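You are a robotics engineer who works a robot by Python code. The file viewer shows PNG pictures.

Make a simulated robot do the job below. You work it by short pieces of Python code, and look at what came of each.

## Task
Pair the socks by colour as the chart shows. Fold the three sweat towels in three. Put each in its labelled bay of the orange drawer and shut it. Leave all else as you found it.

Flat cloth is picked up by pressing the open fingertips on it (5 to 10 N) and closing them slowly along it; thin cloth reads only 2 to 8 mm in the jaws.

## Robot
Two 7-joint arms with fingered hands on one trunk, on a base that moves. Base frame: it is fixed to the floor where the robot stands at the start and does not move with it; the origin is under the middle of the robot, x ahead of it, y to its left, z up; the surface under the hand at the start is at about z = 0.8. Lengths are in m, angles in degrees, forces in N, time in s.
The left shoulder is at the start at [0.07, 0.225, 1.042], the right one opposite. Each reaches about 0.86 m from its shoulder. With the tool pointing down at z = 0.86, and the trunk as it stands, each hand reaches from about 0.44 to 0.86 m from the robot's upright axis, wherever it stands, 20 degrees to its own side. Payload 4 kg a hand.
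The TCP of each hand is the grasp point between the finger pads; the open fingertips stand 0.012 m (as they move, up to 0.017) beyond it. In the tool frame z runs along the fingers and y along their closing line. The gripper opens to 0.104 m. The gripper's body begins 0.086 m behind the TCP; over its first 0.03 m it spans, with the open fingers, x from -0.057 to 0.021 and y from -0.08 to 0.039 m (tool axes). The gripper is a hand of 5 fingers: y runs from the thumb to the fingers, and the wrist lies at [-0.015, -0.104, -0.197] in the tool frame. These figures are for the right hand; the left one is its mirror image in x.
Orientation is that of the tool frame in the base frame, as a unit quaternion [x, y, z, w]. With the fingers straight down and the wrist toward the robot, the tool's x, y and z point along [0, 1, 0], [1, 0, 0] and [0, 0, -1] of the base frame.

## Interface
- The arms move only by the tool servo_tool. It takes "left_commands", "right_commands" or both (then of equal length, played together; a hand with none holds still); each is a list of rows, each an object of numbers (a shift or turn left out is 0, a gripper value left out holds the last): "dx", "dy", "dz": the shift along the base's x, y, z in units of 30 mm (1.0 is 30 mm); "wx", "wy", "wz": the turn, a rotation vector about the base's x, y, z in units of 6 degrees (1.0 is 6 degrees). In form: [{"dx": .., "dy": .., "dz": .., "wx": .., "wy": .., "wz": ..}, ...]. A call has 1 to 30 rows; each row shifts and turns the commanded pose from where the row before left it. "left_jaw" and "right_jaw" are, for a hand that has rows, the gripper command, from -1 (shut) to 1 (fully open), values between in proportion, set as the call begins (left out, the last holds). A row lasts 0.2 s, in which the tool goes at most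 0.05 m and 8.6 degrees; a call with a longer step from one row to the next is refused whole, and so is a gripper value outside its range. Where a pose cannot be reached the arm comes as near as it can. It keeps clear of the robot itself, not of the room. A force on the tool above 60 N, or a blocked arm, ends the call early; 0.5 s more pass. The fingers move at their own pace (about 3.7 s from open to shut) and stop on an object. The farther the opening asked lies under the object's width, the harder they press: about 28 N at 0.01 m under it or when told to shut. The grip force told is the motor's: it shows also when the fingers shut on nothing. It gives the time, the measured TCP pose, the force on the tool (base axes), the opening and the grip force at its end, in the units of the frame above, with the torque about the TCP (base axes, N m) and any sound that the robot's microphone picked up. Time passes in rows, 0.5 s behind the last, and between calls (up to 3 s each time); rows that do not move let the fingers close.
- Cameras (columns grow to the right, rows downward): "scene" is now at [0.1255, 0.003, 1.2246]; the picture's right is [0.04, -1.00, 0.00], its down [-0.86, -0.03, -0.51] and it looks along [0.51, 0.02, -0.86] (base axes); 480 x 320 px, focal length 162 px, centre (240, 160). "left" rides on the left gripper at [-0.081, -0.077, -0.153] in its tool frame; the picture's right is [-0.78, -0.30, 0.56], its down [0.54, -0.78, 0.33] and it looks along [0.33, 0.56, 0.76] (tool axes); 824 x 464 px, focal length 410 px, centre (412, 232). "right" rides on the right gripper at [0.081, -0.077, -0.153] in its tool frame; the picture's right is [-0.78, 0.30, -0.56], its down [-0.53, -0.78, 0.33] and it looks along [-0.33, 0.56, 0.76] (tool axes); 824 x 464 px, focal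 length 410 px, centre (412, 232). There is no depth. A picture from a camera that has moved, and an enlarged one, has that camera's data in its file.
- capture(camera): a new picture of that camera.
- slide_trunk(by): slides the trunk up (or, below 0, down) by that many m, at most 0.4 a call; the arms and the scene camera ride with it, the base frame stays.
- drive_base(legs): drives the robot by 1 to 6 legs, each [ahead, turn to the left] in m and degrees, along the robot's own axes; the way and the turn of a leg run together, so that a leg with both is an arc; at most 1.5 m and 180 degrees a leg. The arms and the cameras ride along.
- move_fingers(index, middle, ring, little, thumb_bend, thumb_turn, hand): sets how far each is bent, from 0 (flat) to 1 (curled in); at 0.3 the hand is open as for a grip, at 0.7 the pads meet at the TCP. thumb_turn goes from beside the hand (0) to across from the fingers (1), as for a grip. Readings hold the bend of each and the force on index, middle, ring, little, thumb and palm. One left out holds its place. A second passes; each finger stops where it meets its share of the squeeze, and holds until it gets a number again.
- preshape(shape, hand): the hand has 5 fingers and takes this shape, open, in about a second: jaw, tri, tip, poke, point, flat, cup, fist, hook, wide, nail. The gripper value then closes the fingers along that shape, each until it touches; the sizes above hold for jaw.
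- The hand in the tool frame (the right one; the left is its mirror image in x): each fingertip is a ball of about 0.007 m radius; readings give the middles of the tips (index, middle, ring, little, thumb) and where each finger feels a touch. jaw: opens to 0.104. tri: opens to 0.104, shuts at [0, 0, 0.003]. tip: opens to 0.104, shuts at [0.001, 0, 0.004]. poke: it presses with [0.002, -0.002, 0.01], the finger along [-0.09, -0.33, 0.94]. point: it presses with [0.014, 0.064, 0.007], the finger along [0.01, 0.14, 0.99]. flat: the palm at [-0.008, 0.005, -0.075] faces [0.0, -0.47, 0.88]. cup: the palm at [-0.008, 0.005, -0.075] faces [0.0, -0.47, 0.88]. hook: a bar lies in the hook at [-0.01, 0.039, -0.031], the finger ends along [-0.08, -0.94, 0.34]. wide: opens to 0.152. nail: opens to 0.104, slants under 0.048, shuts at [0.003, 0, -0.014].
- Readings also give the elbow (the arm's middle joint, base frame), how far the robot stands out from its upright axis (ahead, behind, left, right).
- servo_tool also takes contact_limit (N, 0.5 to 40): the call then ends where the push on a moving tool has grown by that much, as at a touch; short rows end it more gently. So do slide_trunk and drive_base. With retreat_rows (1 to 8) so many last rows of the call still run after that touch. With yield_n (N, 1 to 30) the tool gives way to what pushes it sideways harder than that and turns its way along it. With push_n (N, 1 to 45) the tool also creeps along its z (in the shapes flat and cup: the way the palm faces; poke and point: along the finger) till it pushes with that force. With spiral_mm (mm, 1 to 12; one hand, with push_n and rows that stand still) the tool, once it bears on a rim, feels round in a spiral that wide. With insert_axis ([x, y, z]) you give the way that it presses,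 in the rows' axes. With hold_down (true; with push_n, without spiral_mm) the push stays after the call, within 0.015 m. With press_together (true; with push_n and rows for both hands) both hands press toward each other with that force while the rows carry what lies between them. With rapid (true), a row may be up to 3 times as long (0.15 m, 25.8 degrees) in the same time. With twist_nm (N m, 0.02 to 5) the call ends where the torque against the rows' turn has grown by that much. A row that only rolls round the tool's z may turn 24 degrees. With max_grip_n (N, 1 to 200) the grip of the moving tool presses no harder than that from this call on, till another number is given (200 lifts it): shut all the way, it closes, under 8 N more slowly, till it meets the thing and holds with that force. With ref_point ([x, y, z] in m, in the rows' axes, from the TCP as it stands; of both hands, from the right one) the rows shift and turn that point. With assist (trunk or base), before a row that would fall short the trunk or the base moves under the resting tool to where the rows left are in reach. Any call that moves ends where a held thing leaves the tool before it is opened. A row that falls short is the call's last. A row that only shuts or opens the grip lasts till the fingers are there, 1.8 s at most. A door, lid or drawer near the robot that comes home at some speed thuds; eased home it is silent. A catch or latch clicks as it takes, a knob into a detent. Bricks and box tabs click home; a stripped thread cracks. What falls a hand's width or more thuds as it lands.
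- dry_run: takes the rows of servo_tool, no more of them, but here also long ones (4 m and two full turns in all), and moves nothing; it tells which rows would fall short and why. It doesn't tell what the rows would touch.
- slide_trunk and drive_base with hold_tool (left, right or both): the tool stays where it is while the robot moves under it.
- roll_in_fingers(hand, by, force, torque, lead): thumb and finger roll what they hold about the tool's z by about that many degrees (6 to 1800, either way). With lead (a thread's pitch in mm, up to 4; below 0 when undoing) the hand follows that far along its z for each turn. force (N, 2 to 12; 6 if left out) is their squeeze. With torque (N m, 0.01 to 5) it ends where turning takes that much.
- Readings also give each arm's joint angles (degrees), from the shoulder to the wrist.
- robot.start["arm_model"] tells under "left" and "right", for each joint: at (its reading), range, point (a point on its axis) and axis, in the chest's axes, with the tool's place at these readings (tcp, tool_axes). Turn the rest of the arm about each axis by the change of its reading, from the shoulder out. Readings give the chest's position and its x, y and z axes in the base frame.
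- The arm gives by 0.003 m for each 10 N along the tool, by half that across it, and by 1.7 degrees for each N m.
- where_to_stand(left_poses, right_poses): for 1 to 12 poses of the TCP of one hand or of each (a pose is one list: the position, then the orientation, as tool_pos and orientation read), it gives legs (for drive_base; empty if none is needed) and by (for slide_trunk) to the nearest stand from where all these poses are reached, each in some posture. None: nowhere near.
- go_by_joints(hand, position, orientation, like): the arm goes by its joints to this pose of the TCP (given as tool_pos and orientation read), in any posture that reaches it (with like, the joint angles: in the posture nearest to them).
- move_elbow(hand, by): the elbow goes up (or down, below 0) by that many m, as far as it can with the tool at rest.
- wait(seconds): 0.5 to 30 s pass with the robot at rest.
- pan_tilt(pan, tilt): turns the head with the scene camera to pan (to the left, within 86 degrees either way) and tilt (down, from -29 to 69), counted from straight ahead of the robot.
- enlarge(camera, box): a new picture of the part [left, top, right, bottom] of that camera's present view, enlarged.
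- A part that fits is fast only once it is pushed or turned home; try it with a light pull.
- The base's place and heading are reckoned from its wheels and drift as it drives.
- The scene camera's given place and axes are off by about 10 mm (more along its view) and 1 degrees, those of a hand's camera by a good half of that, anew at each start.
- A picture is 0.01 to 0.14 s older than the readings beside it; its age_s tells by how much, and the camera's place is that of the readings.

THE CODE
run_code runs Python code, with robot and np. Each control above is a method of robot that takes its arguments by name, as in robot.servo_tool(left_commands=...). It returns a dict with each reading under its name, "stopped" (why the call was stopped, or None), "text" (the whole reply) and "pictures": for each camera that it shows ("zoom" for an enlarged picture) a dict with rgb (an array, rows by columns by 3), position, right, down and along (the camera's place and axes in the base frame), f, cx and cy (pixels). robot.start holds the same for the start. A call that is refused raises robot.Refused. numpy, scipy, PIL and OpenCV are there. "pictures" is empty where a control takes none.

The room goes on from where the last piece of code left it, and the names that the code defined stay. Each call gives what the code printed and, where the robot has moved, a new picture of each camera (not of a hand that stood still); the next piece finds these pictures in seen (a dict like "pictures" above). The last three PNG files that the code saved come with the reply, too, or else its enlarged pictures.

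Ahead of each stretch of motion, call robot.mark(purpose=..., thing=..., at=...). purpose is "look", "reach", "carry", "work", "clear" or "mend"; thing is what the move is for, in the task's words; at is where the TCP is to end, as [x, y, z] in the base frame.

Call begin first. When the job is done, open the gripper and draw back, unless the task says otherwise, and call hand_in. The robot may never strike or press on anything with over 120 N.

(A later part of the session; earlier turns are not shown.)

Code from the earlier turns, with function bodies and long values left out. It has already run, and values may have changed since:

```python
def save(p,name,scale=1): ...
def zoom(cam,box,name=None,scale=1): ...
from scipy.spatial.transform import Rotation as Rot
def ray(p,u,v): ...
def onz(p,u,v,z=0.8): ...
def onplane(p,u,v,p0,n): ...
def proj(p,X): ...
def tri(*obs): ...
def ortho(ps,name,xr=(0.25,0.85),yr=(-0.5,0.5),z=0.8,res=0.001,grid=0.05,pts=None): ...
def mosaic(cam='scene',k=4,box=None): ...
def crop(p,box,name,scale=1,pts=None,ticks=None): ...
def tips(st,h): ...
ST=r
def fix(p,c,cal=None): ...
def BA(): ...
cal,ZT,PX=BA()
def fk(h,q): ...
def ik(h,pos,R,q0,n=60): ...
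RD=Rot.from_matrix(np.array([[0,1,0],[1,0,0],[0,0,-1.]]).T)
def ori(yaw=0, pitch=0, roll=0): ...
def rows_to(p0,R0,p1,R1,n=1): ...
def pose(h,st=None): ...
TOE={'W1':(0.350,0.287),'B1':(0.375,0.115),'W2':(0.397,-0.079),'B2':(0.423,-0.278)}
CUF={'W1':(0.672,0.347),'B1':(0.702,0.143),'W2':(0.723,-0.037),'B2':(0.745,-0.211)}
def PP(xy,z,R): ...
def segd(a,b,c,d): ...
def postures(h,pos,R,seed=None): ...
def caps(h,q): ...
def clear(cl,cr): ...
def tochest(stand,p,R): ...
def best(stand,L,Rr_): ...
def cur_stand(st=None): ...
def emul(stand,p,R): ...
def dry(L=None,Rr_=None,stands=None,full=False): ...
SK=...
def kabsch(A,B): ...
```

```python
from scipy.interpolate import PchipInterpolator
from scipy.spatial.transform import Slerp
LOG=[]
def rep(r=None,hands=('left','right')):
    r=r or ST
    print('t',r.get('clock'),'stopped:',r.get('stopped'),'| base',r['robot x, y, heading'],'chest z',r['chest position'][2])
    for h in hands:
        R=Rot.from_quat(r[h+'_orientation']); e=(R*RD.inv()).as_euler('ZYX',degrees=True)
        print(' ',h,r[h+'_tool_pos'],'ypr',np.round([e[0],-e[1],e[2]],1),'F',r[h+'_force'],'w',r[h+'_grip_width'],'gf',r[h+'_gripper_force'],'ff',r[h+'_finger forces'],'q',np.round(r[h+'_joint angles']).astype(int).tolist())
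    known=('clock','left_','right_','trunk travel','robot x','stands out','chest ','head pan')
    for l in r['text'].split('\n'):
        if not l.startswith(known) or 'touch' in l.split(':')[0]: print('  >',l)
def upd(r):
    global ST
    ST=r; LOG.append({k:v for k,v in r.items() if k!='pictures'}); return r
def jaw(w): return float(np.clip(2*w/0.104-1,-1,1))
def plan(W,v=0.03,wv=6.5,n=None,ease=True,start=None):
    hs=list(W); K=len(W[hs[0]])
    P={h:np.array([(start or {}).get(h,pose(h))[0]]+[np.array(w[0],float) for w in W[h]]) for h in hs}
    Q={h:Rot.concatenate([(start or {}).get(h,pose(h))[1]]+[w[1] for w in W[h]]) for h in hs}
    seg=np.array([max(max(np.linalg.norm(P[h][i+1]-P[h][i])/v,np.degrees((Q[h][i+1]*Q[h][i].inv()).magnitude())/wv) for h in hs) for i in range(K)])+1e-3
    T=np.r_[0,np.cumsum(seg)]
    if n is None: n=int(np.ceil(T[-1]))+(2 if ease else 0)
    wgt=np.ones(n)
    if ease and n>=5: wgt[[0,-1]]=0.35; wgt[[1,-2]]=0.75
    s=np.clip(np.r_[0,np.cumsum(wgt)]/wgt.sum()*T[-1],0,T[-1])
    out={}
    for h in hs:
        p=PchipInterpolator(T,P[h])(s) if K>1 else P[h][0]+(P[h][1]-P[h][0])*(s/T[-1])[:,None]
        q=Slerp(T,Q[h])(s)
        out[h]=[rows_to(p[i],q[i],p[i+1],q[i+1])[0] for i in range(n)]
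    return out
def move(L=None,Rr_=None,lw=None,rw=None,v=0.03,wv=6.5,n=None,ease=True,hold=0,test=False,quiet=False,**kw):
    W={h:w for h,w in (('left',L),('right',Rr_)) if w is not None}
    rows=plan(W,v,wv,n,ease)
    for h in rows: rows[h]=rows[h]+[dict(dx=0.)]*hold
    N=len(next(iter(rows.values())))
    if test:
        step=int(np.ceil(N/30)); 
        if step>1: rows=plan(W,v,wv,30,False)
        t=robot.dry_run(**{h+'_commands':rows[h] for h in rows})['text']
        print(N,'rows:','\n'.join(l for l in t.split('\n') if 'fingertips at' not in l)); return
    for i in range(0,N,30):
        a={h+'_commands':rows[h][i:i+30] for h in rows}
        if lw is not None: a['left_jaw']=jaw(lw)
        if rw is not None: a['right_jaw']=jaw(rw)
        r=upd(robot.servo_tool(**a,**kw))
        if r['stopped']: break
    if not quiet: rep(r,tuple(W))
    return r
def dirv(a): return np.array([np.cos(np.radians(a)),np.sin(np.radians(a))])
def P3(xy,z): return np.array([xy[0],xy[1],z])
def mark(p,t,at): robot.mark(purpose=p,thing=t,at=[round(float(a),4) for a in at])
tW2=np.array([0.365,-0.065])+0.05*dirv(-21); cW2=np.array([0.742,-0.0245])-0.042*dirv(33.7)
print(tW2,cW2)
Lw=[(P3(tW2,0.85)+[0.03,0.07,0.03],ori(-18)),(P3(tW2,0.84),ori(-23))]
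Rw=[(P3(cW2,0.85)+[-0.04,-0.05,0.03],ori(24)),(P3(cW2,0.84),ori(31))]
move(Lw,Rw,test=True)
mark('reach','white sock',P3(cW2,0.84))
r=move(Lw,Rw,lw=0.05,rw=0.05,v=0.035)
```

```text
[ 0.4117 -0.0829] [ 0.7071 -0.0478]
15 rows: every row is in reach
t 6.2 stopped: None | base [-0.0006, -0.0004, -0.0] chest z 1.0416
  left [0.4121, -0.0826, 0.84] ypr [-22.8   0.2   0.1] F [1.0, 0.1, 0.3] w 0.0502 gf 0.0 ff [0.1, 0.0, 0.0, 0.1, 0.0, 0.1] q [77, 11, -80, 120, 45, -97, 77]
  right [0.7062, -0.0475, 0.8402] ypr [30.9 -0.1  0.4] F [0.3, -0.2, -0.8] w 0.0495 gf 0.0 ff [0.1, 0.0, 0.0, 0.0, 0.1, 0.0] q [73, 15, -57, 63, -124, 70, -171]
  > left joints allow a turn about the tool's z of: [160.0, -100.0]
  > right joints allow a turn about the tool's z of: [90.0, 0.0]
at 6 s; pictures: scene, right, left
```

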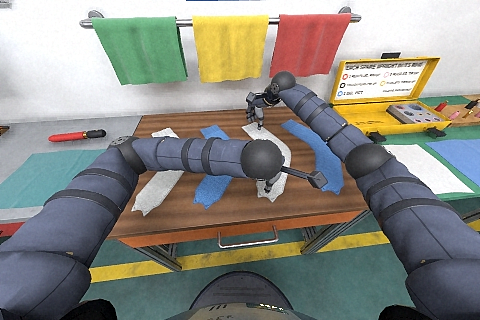

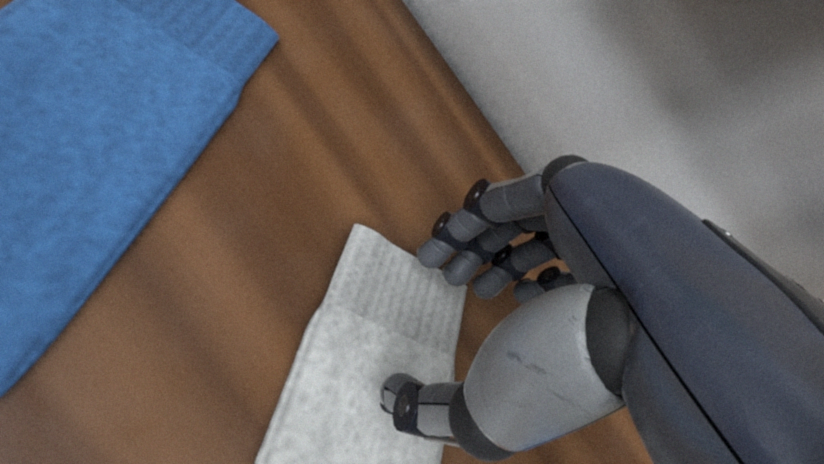

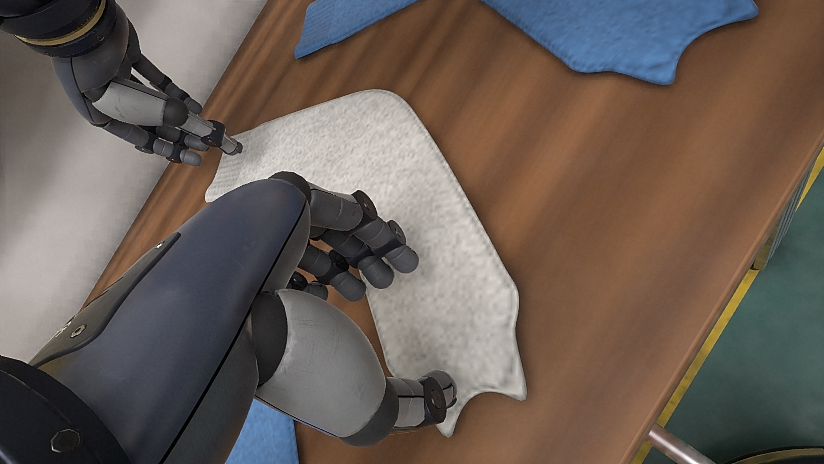

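```python
L1=mosaic('left',2); R1=mosaic('right',2)
print(ST['left_fingertips'],ST['right_fingertips'])
T=np.vstack([tips(ST,'left'),tips(ST,'right')]); print(T)
ortho(fix(L1,'left'),'o1.png',xr=(0.25,0.85),yr=(-0.4,0.2),z=ZT+0.003,res=0.0007,pts=T)
ortho(fix(R1,'right'),'o2.png',xr=(0.55,0.9),yr=(-0.2,0.2),z=ZT+0.003,res=0.0005,pts=T);
```

```text
[[-0.0062, 0.0322, 0.0033], [0.011, 0.0325, 0.0039], [0.0264, 0.0324, 0.0003], [0.0426, 0.0353, -0.0119], [-0.0001, -0.0337, 0.0034]] [[0.0057, 0.0318, 0.0034], [-0.0112, 0.0325, 0.0041], [-0.027, 0.0323, 0.0002], [-0.0428, 0.0342, -0.0121], [0.0009, -0.0326, 0.0027]]
[[ 0.4394 -0.1008  0.8368]
 [ 0.4463 -0.0851  0.8363]
 [ 0.4522 -0.0708  0.8399]
 [ 0.4611 -0.0571  0.8521]
 [ 0.381  -0.0696  0.8365]
 [ 0.7305 -0.0263  0.8368]
 [ 0.7398 -0.0404  0.836 ]
 [ 0.7478 -0.0541  0.8398]
 [ 0.7576 -0.0667  0.852 ]
 [ 0.6778 -0.0635  0.8375]]
at 6 s; pictures: o1.png, o2.png
```

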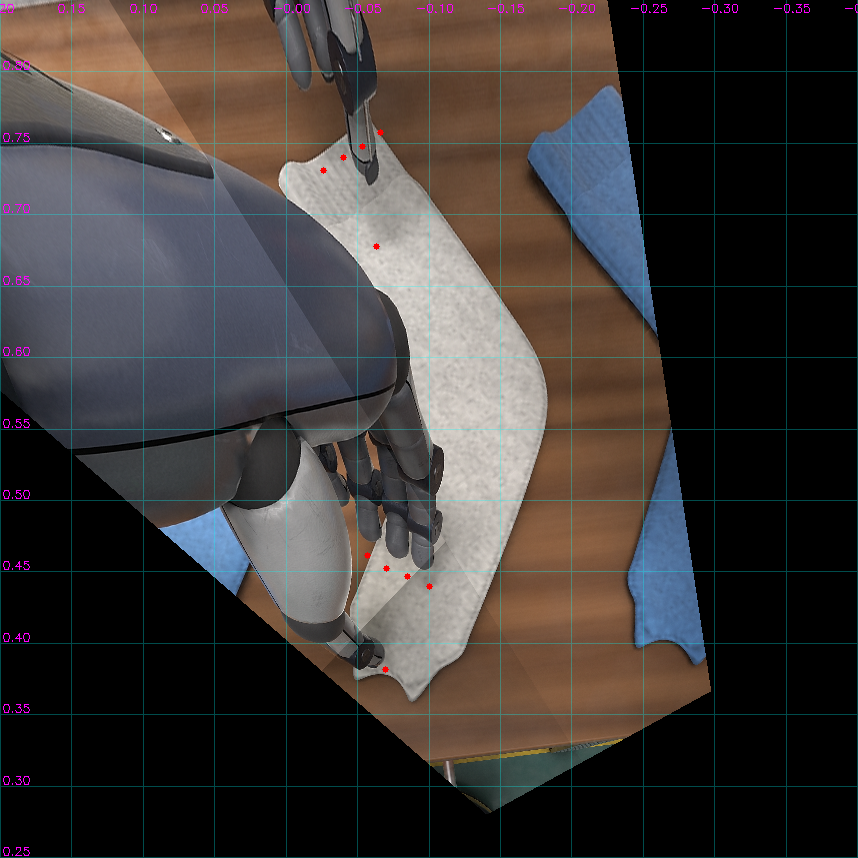

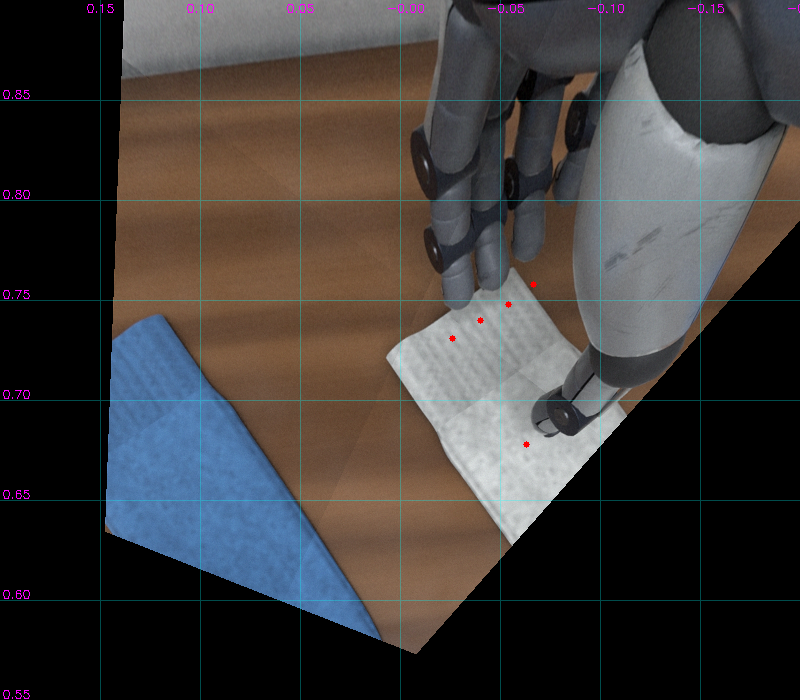

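```python
tW2=tW2+0.007*dirv(-21)
r=move([(P3(tW2,0.824),ori(-23))],[(P3(cW2,0.824),ori(31))],n=3,quiet=True)
r=upd(robot.servo_tool(left_commands=[dict(dx=0.)]*5,right_commands=[dict(dx=0.)]*5,push_n=6)); rep()
```

```text
t 8.4 stopped: None | base [-0.0006, -0.0004, -0.0] chest z 1.0418
  left [0.4174, -0.0857, 0.8188] ypr [-22.8  -0.2  -0.1] F [-0.1, -0.6, 2.1] w 0.0502 gf 0.2 ff [0.0, 0.0, 0.0, 0.1, 0.0, 0.0] q [74, 11, -82, 118, 42, -94, 76]
  right [0.7084, -0.0477, 0.8132] ypr [30.9  0.4 -0.5] F [-0.8, -2.2, 5.9] w 0.0497 gf 0.0 ff [0.0, 0.1, 0.0, 0.0, 0.0, 0.0] q [71, 15, -58, 63, -125, 67, -171]
  > left joints allow a turn about the tool's z of: [150.0, -100.0]
  > right joints allow a turn about the tool's z of: [90.0, 0.0]
at 8 s; pictures: scene, right, left
```

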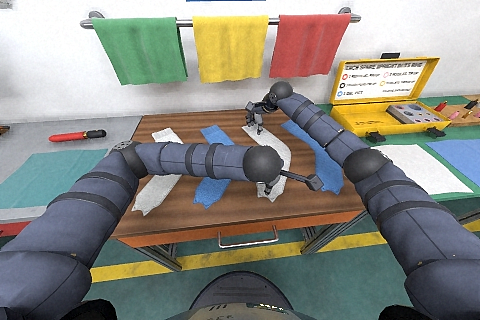

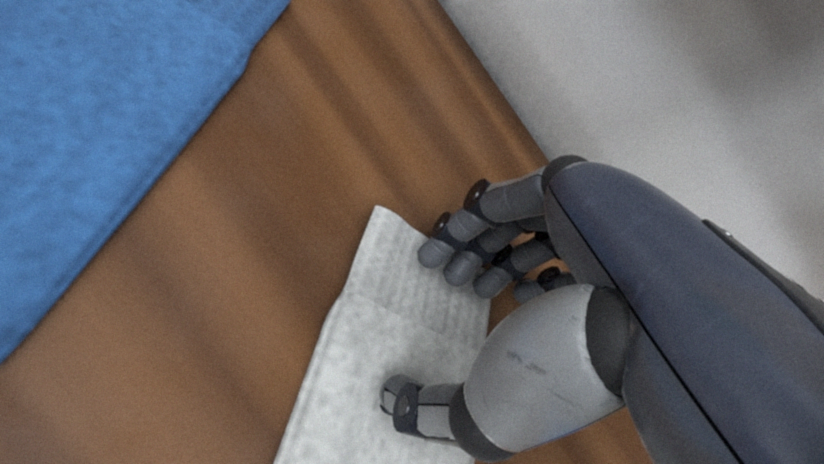

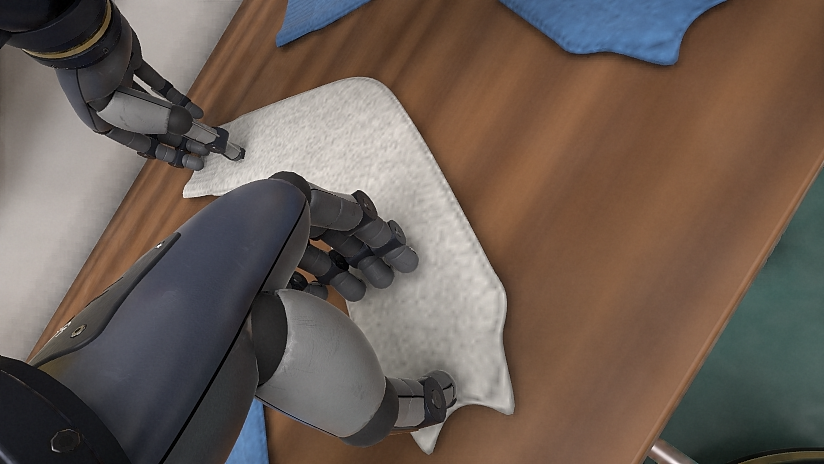

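```python
r=upd(robot.servo_tool(left_commands=[dict(dx=0.)]*4,right_commands=[dict(dx=0.)]*4,push_n=7)); rep()
print(ST['left_fingertips'],ST['right_fingertips'])
```

```text
t 9.6 stopped: None | base [-0.0006, -0.0004, -0.0] chest z 1.0417
  left [0.4168, -0.0858, 0.8138] ypr [-22.8  -0.1  -0.1] F [0.5, 0.0, 3.4] w 0.0504 gf 0.0 ff [0.0, 0.0, 0.0, 0.0, 0.0, 0.0] q [74, 11, -82, 118, 42, -94, 77]
  right [0.7082, -0.0476, 0.8132] ypr [30.9  0.3 -0.5] F [-0.7, -2.0, 6.9] w 0.0502 gf 0.1 ff [0.0, 0.0, 0.0, 0.0, 0.0, 0.0] q [71, 15, -58, 63, -125, 67, -171]
  > left joints allow a turn about the tool's z of: [150.0, -100.0]
  > right joints allow a turn about the tool's z of: [90.0, 0.0]
[[-0.0062, 0.0322, 0.0033], [0.011, 0.0325, 0.0039], [0.0264, 0.0324, 0.0003], [0.0426, 0.0353, -0.0119], [-0.0001, -0.0337, 0.0034]] [[0.0057, 0.0318, 0.0034], [-0.0104, 0.0317, 0.0042], [-0.027, 0.0323, 0.0002], [-0.0428, 0.0342, -0.0121], [0.0009, -0.0326, 0.0027]]
at 10 s; pictures: scene, left
```

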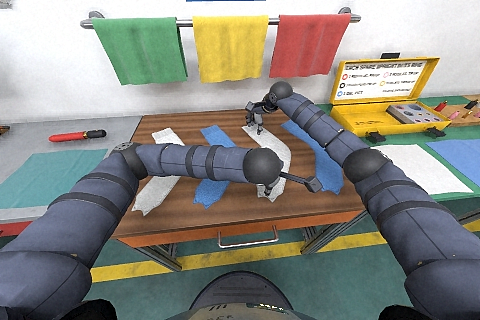

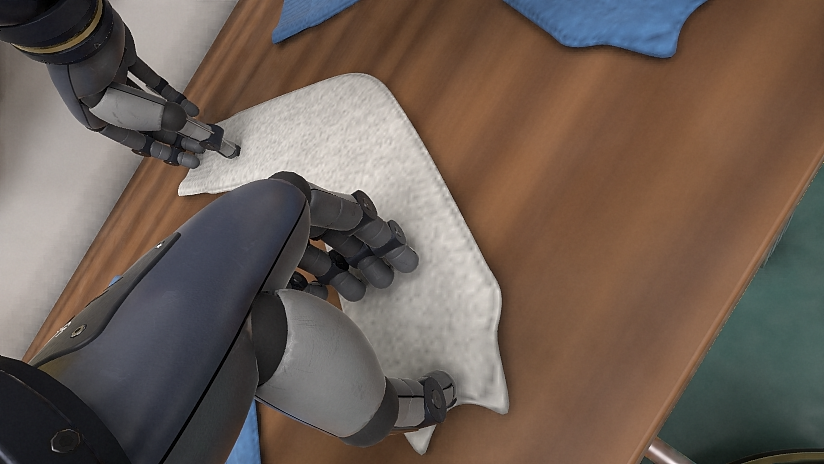

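```python
r=upd(robot.servo_tool(left_commands=[dict(dx=0.)]*2,push_n=7)); rep(r,('left',))
def shift_rows(d,n,tail=0):
    return [dict(dx=float(d[0]/0.03/n),dy=float(d[1]/0.03/n)) for _ in range(n)]+[dict(dx=0.)]*tail
r=upd(robot.servo_tool(left_commands=shift_rows(0.018*dirv(-21),8,3),right_commands=shift_rows(-0.018*dirv(33),8,3),push_n=7,left_jaw=-1,right_jaw=-1)); rep()
```

```text
t 10.3 stopped: None | base [-0.0006, -0.0004, -0.0] chest z 1.0417
  left [0.4171, -0.0859, 0.8133] ypr [-22.8  -0.1  -0.1] F [0.0, 0.4, 5.4] w 0.0504 gf 0.2 ff [0.0, 0.0, 0.1, 0.1, 0.0, 0.1] q [74, 11, -82, 118, 41, -94, 77]
  > left joints allow a turn about the tool's z of: [150.0, -100.0]
t 13.0 stopped: None | base [-0.0006, -0.0004, -0.0] chest z 1.0417
  left [0.4331, -0.0926, 0.814] ypr [-22.8  -0.1  -0.1] F [0.3, 0.7, 7.4] w 0.0 gf 28.3 ff [0.1, 0.0, 0.1, 0.1, 0.1, 0.1] q [74, 10, -82, 114, 42, -92, 74]
  right [0.6923, -0.0578, 0.8133] ypr [30.9  0.3 -0.5] F [-1.8, -2.7, 6.4] w 0.0 gf 27.9 ff [0.1, 0.0, 0.1, 0.1, 0.0, 0.0] q [70, 18, -58, 69, -125, 68, -169]
  > left joints allow a turn about the tool's z of: [140.0, -110.0]
  > right joints allow a turn about the tool's z of: [90.0, 0.0]
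at 13 s; pictures: scene, right, left
```

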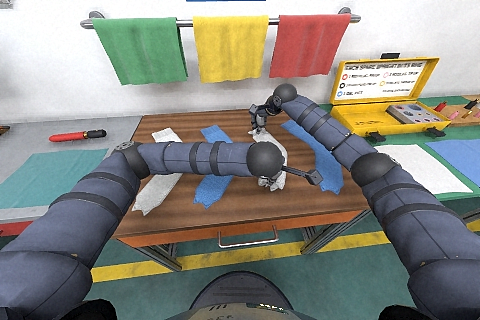

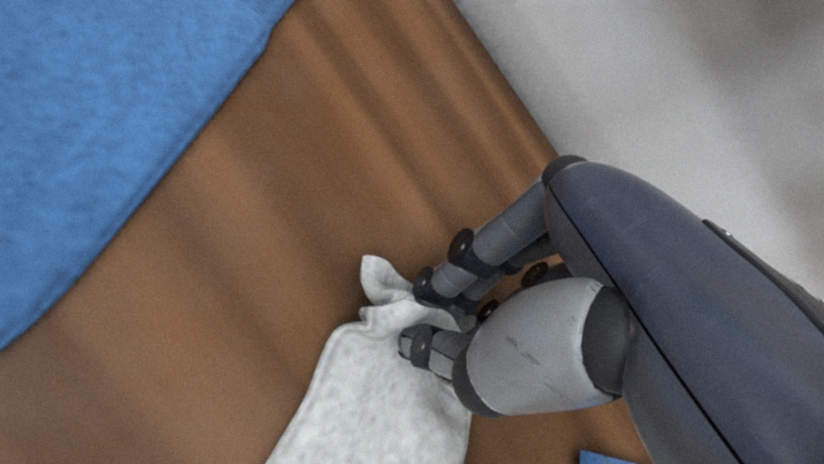

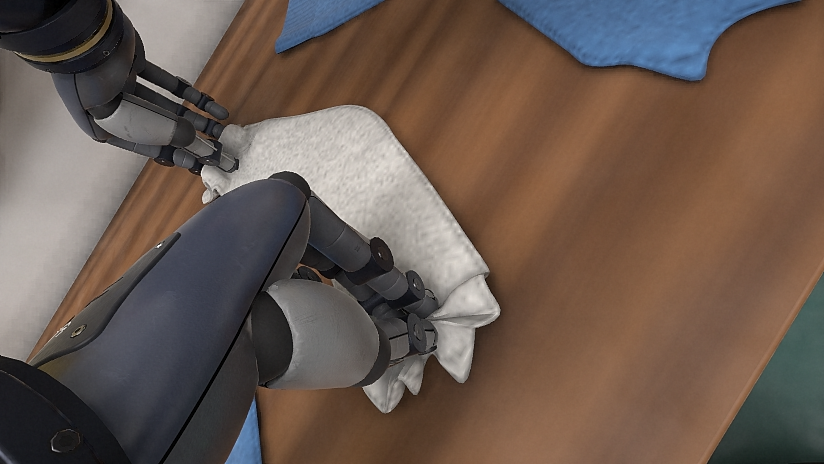

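```python
gL,_=pose('left'); gR,_=pose('right')
th,Tf,_=kabsch(SK['W2'],SK['W1']); dL=Tf(gL[:2]); dR=Tf(gR[:2]); print(dL,dR)
Lw=[(gL+[0,0,0.03],ori(-23)),(gL+[0.0,0.02,0.14],ori(-23))]
Rw=[(gR+[-0.002,0,0.03],ori(30,3)),(gR+[-0.01,0.02,0.14],ori(27,20))]
move(Lw,Rw,test=True)
mark('carry','white sock',P3(dR,0.82))
r=move(Lw,Rw,v=0.022)
```

```text
[0.3872 0.2739] [0.6438 0.324 ]
7 rows: every row is in reach
t 15.5 stopped: None | base [-0.0006, -0.0004, -0.0] chest z 1.0408
  left [0.4344, -0.0715, 0.9517] ypr [-23.4   0.2   0. ] F [-0.5, -1.8, -0.8] w 0.0 gf 28.1 ff [0.1, 0.0, 0.1, 0.0, 0.1, 0.1] q [93, 12, -72, 114, 64, -97, 73]
  right [0.6827, -0.0376, 0.9475] ypr [27.2 19.6  0.1] F [-0.4, -0.6, 0.0] w 0.0 gf 28.5 ff [0.0, 0.0, 0.0, 0.0, 0.0, 0.0] q [73, 24, -54, 88, -134, 66, -153]
  > left joints allow a turn about the tool's z of: [130.0, -120.0]
  > right joints allow a turn about the tool's z of: [40.0, -10.0]
at 16 s; pictures: scene, right, left
```

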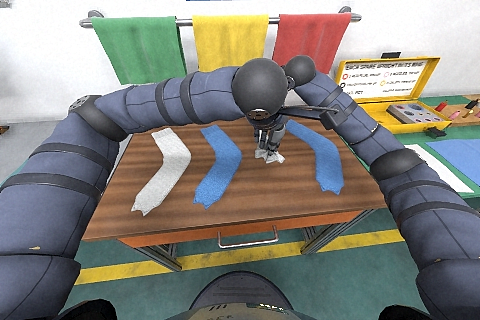

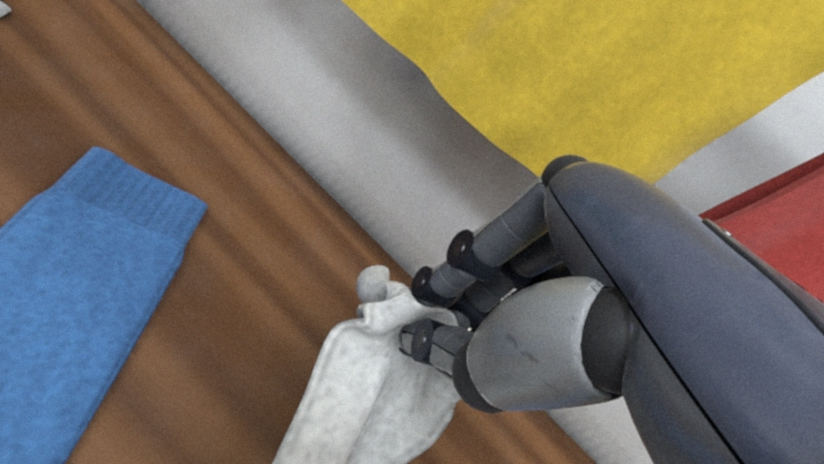

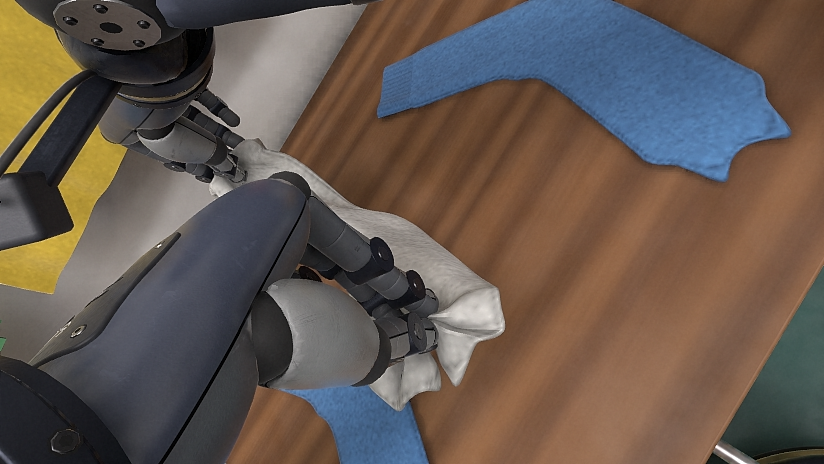

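```python
a,_=pose('left'); b,_=pose('right'); nrm=np.cross(b-a,[0,0,1])
pl_=fix(seen['left'],'left')
for off in (0,-0.02,-0.04):
    print(off,onplane(pl_,400,215,a+[0,off,0],nrm),onplane(pl_,350,205,a+[0,off,0],nrm))
zoom('scene',[225,110,315,170],'z1.png',2)
zoom('left',[180,100,580,425],'z2.png',1)
for st in [(0.03,0.005,20,1.041),(0.03,0.005,25,1.041),(0.04,0.01,28,1.041)]:
    print(st,dry([(P3(dL,0.95),ori(-19.5)),(P3(dL,0.82),ori(-19.5))],[(P3(dR,0.95),ori(32,20)),(P3(dR,0.82),ori(34,8))],st))
```

```text
0 [-0.2781 -0.1688  1.7486] [ 6.3977  0.7427 -3.989 ]
-0.02 [ 0.0883 -0.1388  1.3632] [ 2.7312  0.2221 -0.9083]
-0.04 [ 0.4547 -0.1087  0.9777] [-0.9354 -0.2985  2.1724]
(0.03, 0.005, 20, 1.041) every row is in reach
(0.03, 0.005, 25, 1.041) every row is in reach
(0.04, 0.01, 28, 1.041) every row is in reach
at 16 s; pictures: scene, z1.png, z2.png
```

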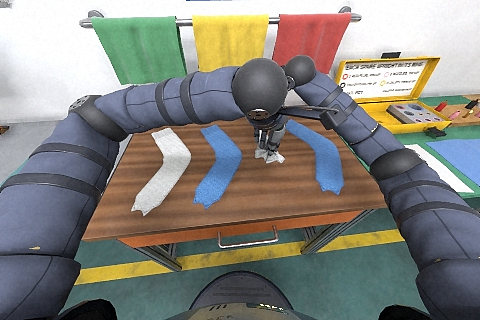

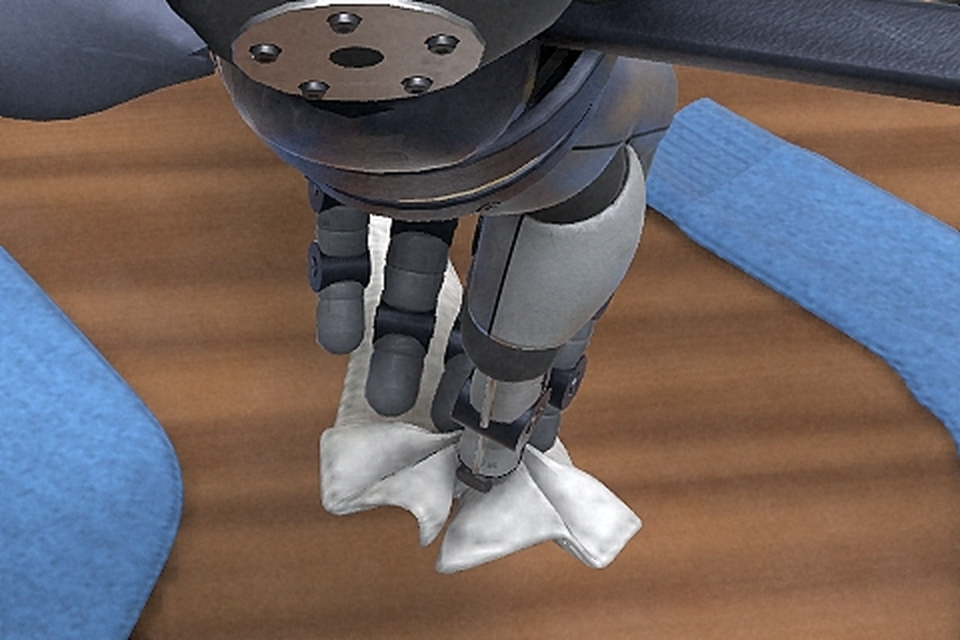

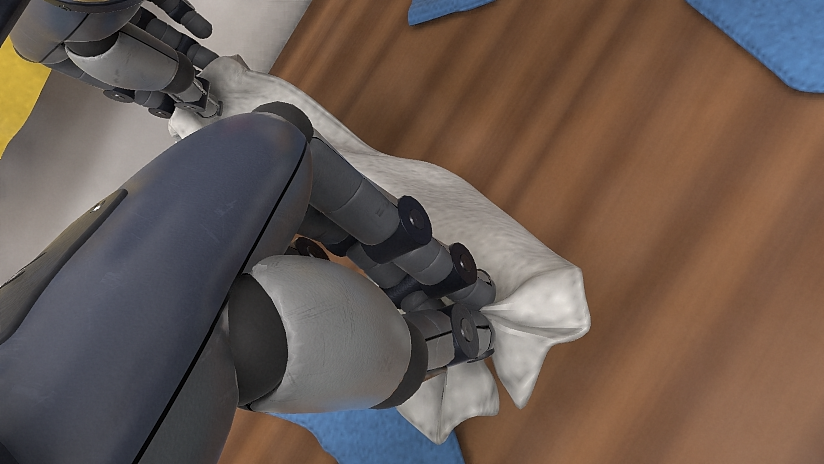

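```python
r=upd(robot.drive_base(legs=[[0.03,24]])); rep()
M=mosaic('scene',3)
ortho(fix(M,'scene'),'o1.png',xr=(0.2,0.95),yr=(-0.45,0.6),z=0.805,pts=SK['W1']+SK['B1']+SK['B2']);
```

```text
t 17.8 stopped: None | base [0.0312, 0.008, 24.7] chest z 1.0408
  left [0.4547, 0.1228, 0.951] ypr [ 1.3  0.2 -0. ] F [1.3, -1.5, 0.5] w 0.0 gf 28.2 ff [0.0, 0.0, 0.1, 0.1, 0.1, 0.0] q [93, 12, -72, 114, 63, -97, 73]
  right [0.6663, 0.2569, 0.9474] ypr [51.8 19.6  0.1] F [0.3, -0.9, -0.2] w 0.0 gf 27.9 ff [0.0, 0.0, 0.0, 0.0, 0.0, 0.1] q [73, 24, -54, 88, -134, 66, -153]
at 18 s; pictures: scene, right, left, o1.png
```

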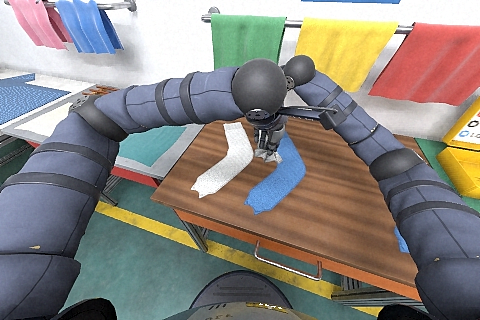

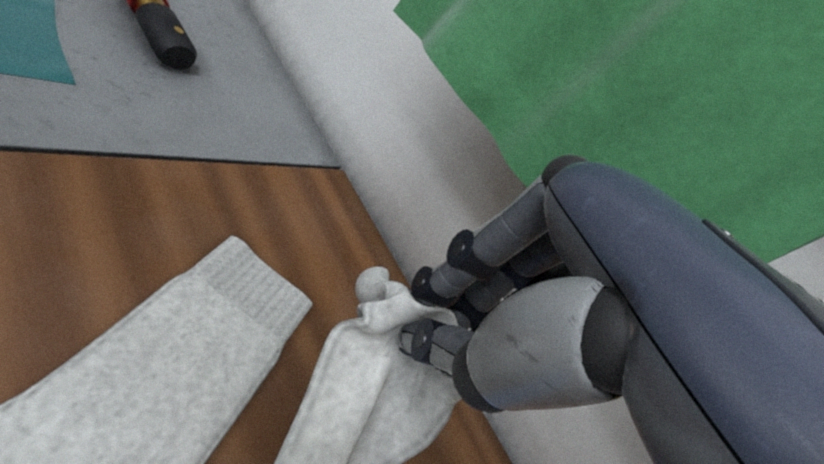

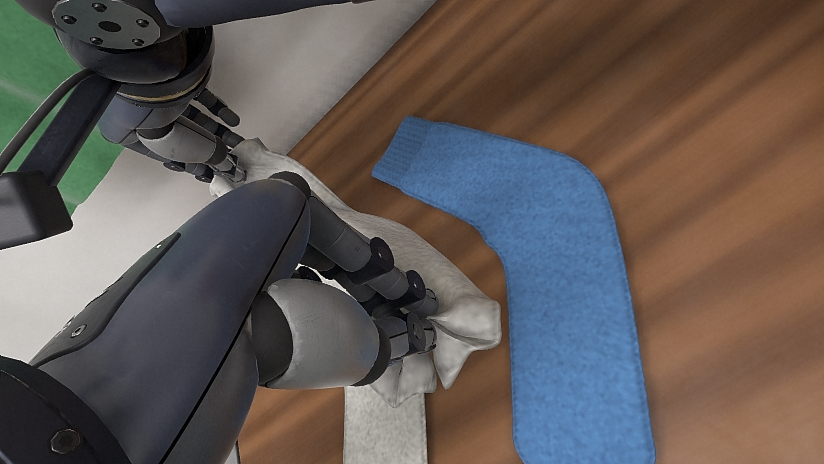

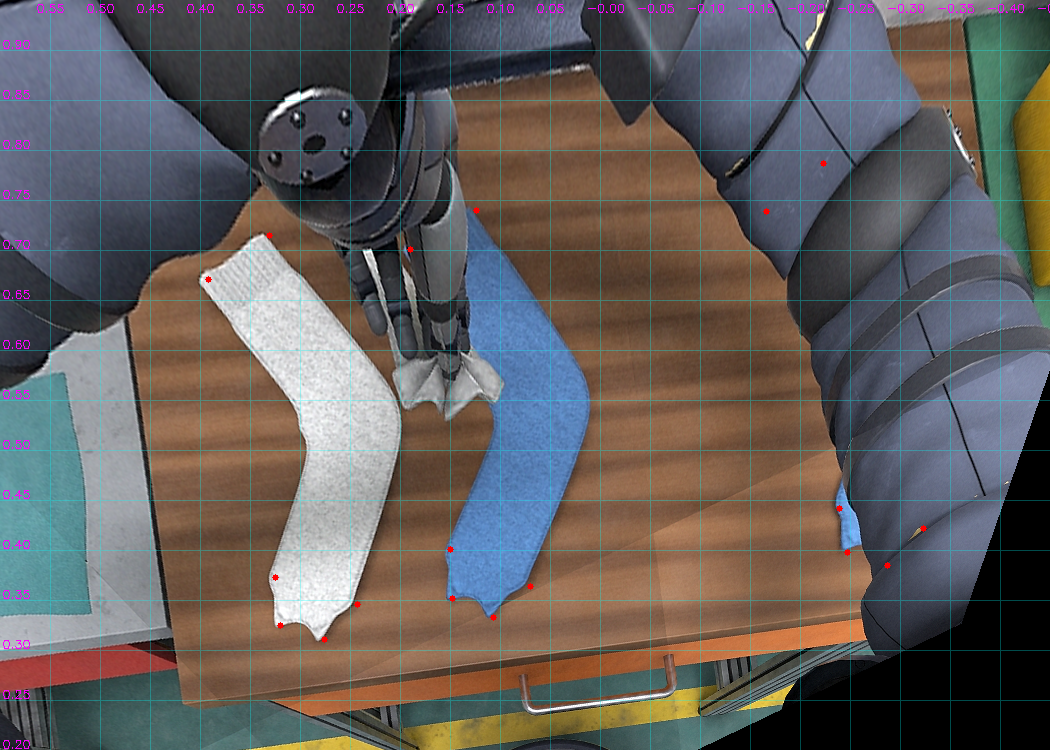

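```python
dL2=dL+[0,0.005]; dR2=dR+[0,0.005]; nn=dirv(101)
arc=[(0.105,0.115),(0.06,0.07),(0.02,0.035),(0.0,0.008)]
Lw=[(P3(dL2-s*nn,0.814+h),ori(y)) for (s,h),y in zip(arc,(-12,-17,-19.5,-19.5))]
Rw=[(P3(dR2-s*nn,0.814+h),ori(y,p)) for (s,h),(y,p) in zip(arc,((40,16),(36,10),(34.5,4),(34.3,0)))]
move(Lw,Rw,test=True)
r=move(Lw,Rw,v=0.018,wv=4)
```

```text
10 rows: every row is in reach
t 21.5 stopped: None | base [0.0312, 0.008, 24.7] chest z 1.0418
  left [0.3867, 0.2786, 0.8221] ypr [-19.3   0.   -0.2] F [-0.2, -0.6, 2.9] w 0.0 gf 28.2 ff [0.0, 0.1, 0.0, 0.0, 0.1, 0.1] q [69, 52, -71, 130, 62, -68, 34]
  right [0.6432, 0.3292, 0.8223] ypr [34.5 -0.1  0.1] F [0.5, -1.5, 0.4] w 0.0 gf 27.8 ff [0.0, 0.0, 0.1, 0.0, 0.0, 0.1] q [76, 4, -69, 62, -137, 73, -135]
  > left joints allow a turn about the tool's z of: [140.0, -120.0]
  > right joints allow a turn about the tool's z of: [50.0, -30.0]
at 21 s; pictures: scene, right, left
```

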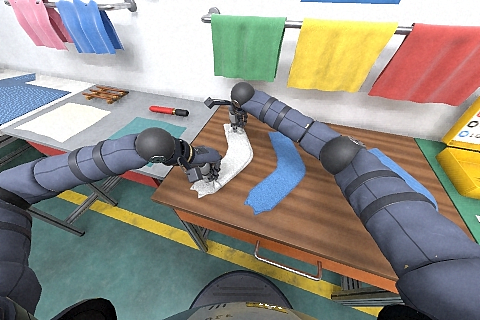

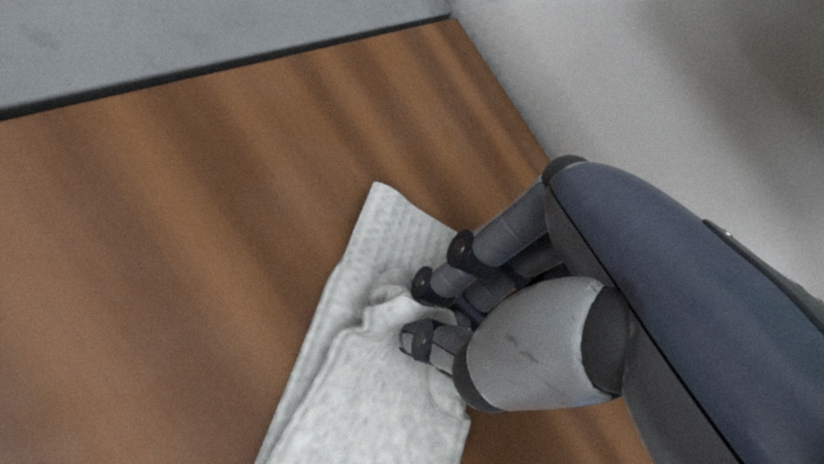

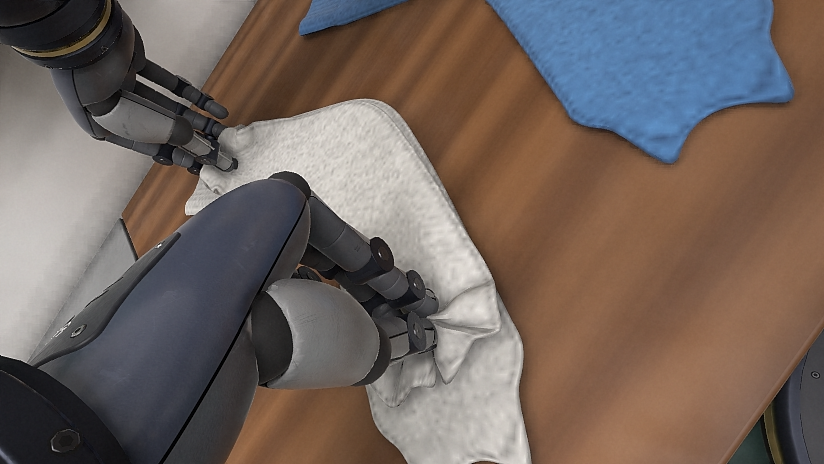

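```python
mark('clear','white sock',P3(dR2,0.87))
eL=dL2-0.02*dirv(-18); eR=dR2+0.02*dirv(36)
r=move([(P3(dL2,0.819)-P3(0.002*dirv(-18),0),ori(-19.5)),(P3(eL,0.819),ori(-19.5))],[(P3(dR2,0.819)+P3(0.002*dirv(36),0),ori(34.3)),(P3(eR,0.819),ori(34.3))],lw=0.05,rw=0.05,n=9,ease=False)
r=move([(P3(eL,0.86),ori(-19.5))],[(P3(eR,0.86),ori(34.3))],n=3)
```

```text
t 23.8 stopped: None | base [0.0312, 0.008, 24.7] chest z 1.0418
  left [0.3681, 0.2856, 0.8185] ypr [-19.8  -0.3   0.1] F [0.8, -0.3, 0.7] w 0.0497 gf 0.2 ff [0.0, 0.1, 0.0, 0.0, 0.1, 0.0] q [68, 56, -71, 133, 62, -67, 33]
  right [0.6602, 0.3411, 0.8191] ypr [34.5 -0.   0.3] F [0.7, -1.2, 0.0] w 0.0502 gf 0.1 ff [0.1, 0.0, 0.1, 0.0, 0.0, 0.0] q [78, 1, -69, 53, -136, 70, -139]
  > left joints allow a turn about the tool's z of: [210.0, -120.0]
  > right joints allow a turn about the tool's z of: [40.0, -20.0]
t 24.7 stopped: None | base [0.0312, 0.008, 24.7] chest z 1.0407
  left [0.3679, 0.2851, 0.8608] ypr [-19.4   0.2   0.1] F [0.7, -0.4, 1.7] w 0.0497 gf 0.1 ff [0.0, 0.1, 0.0, 0.0, 0.0, 0.0] q [75, 55, -69, 134, 69, -71, 34]
  right [0.6594, 0.3408, 0.8599] ypr [34.1  0.  -0.3] F [0.1, -0.3, -1.0] w 0.0502 gf 0.1 ff [0.0, 0.0, 0.0, 0.0, 0.0, 0.1] q [82, 0, -68, 53, -134, 74, -139]
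  > left joints allow a turn about the tool's z of: [210.0, -160.0]
  > right joints allow a turn about the tool's z of: [40.0, -20.0]
at 25 s; pictures: scene, right, left
```

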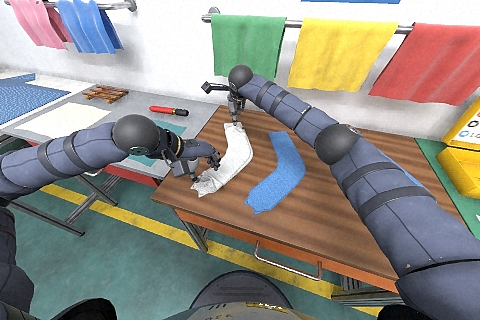

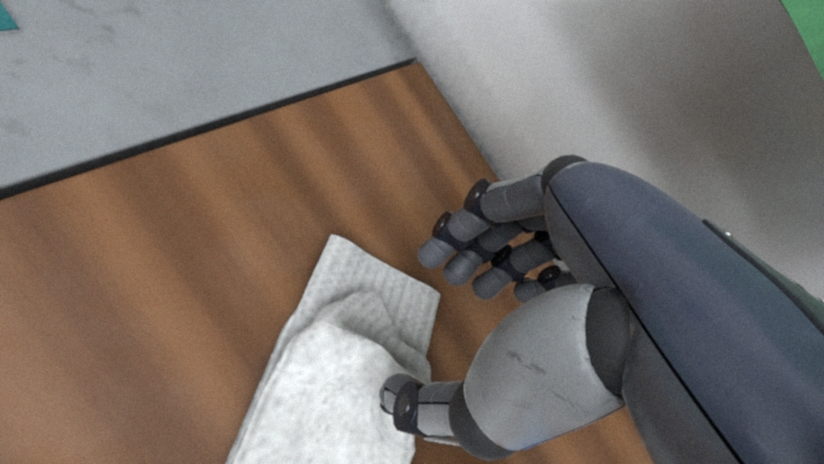

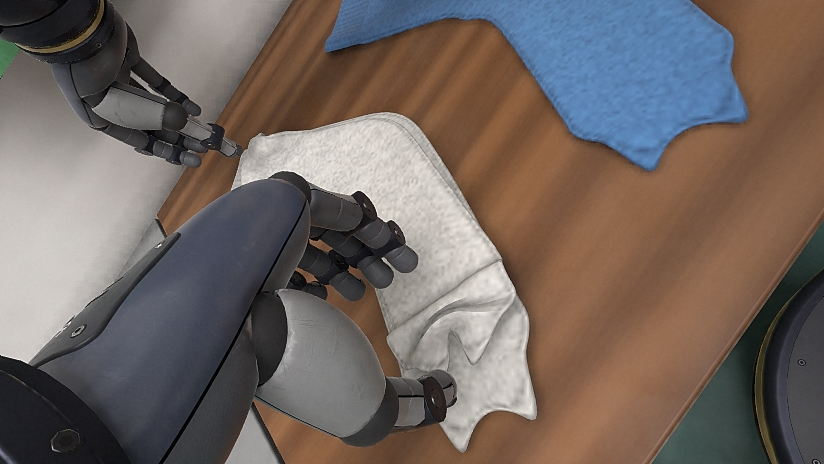

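```python
L1=mosaic('left',2); R1=mosaic('right',2)
ortho(fix(L1,'left'),'o1.png',xr=(0.28,0.68),yr=(0.1,0.45),z=0.808,res=0.0005)
zoom('right',[190,200,490,400],'z2.png',1.2)
zoom('scene',[180,110,270,200],'z3.png',2);
```

```text
at 25 s; pictures: o1.png, z2.png, z3.png
```

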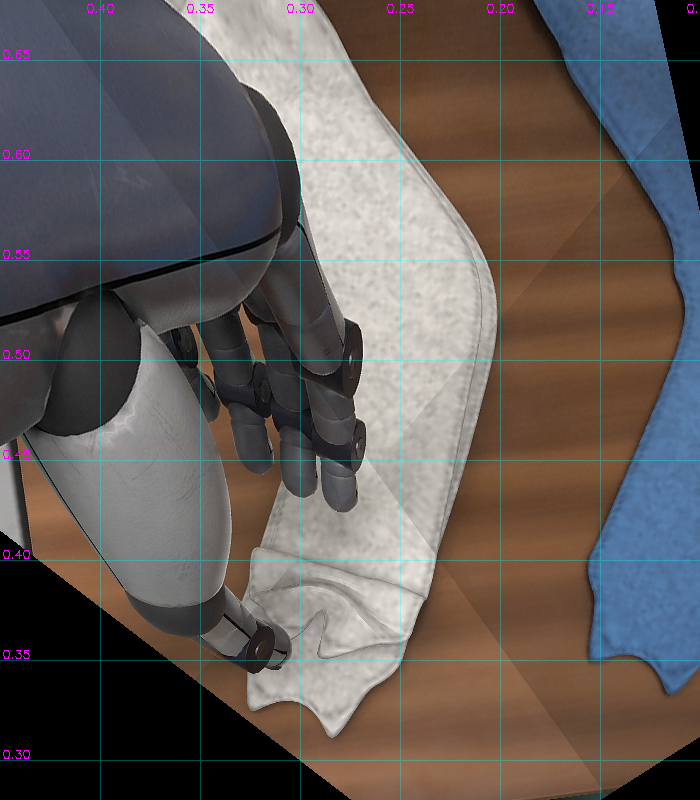

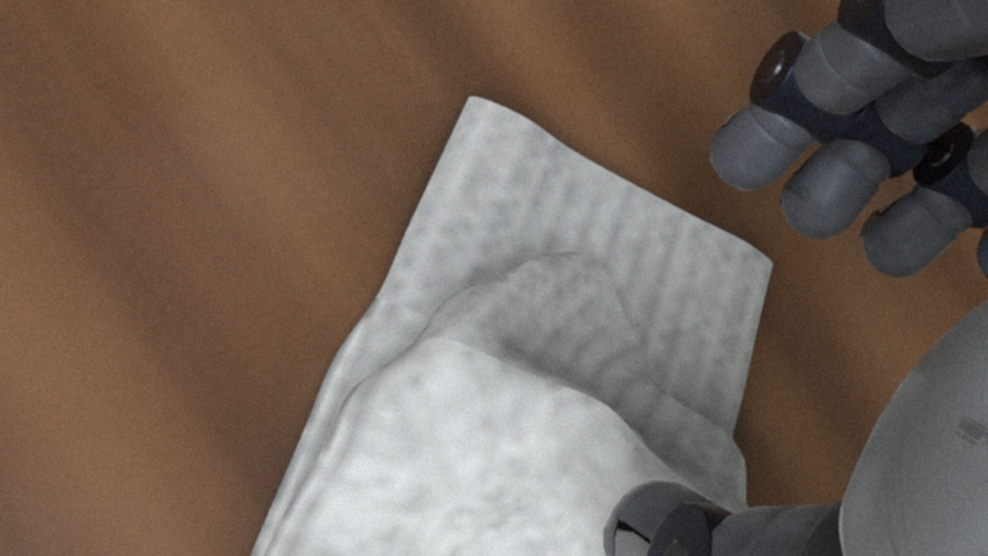

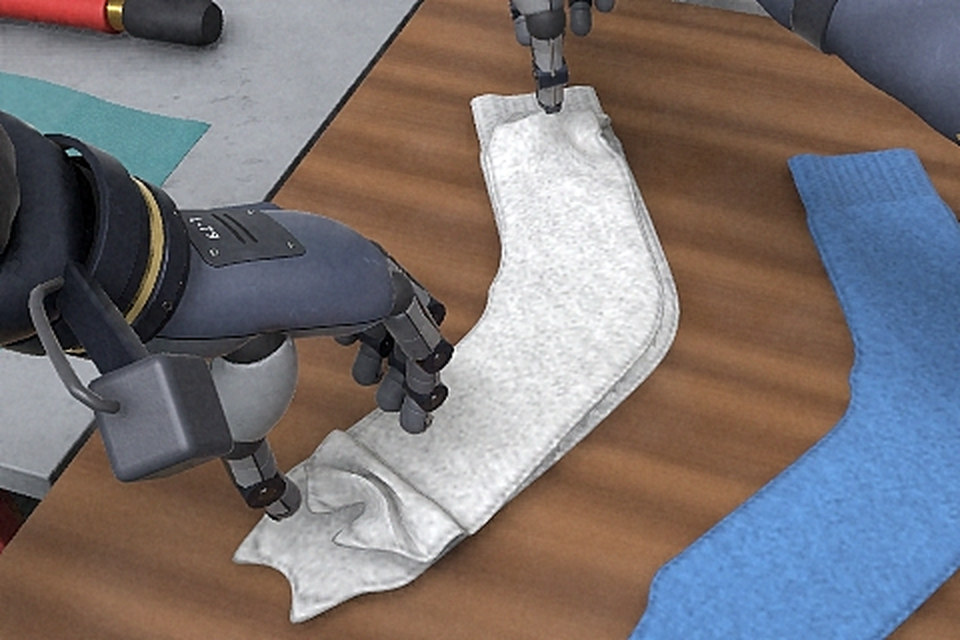

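```python
toe0=np.array([0.318,0.3045]); fd=dirv(-18)
g=toe0+0.05*fd
mark('reach','toes of the white socks',P3(g,0.814))
r=move([(P3(g,0.817),ori(-19.5))],n=4,quiet=True)
r=upd(robot.servo_tool(left_commands=[dict(dx=0.)]*4,push_n=7)); rep(r,('left',))
r=upd(robot.servo_tool(left_commands=shift_rows(0.018*fd,8,2),push_n=7,left_jaw=-1)); rep(r,('left',))
zoom('left',[300,150,660,464],'z1.png',1.2)
zoom('scene',[180,140,255,200],'z3.png',2);
```

```text
t 27.0 stopped: None | base [0.0312, 0.008, 24.7] chest z 1.0408
  left [0.366, 0.2889, 0.8146] ypr [-19.3   0.5   0.2] F [0.6, 0.6, 6.2] w 0.0499 gf 0.3 ff [0.1, 0.0, 0.0, 0.0, 0.0, 0.0] q [68, 57, -72, 134, 61, -66, 33]
  > left joints allow a turn about the tool's z of: [210.0, -120.0]
t 29.5 stopped: None | base [0.0312, 0.0079, 24.7] chest z 1.0407
  left [0.3829, 0.2832, 0.8155] ypr [-19.4   0.3   0.2] F [-0.6, -0.7, 5.8] w 0.0 gf 28.2 ff [0.0, 0.1, 0.1, 0.1, 0.0, 0.0] q [69, 53, -72, 131, 61, -67, 33]
  > left joints allow a turn about the tool's z of: [210.0, -120.0]
at 30 s; pictures: scene, left, z1.png, z3.png
```

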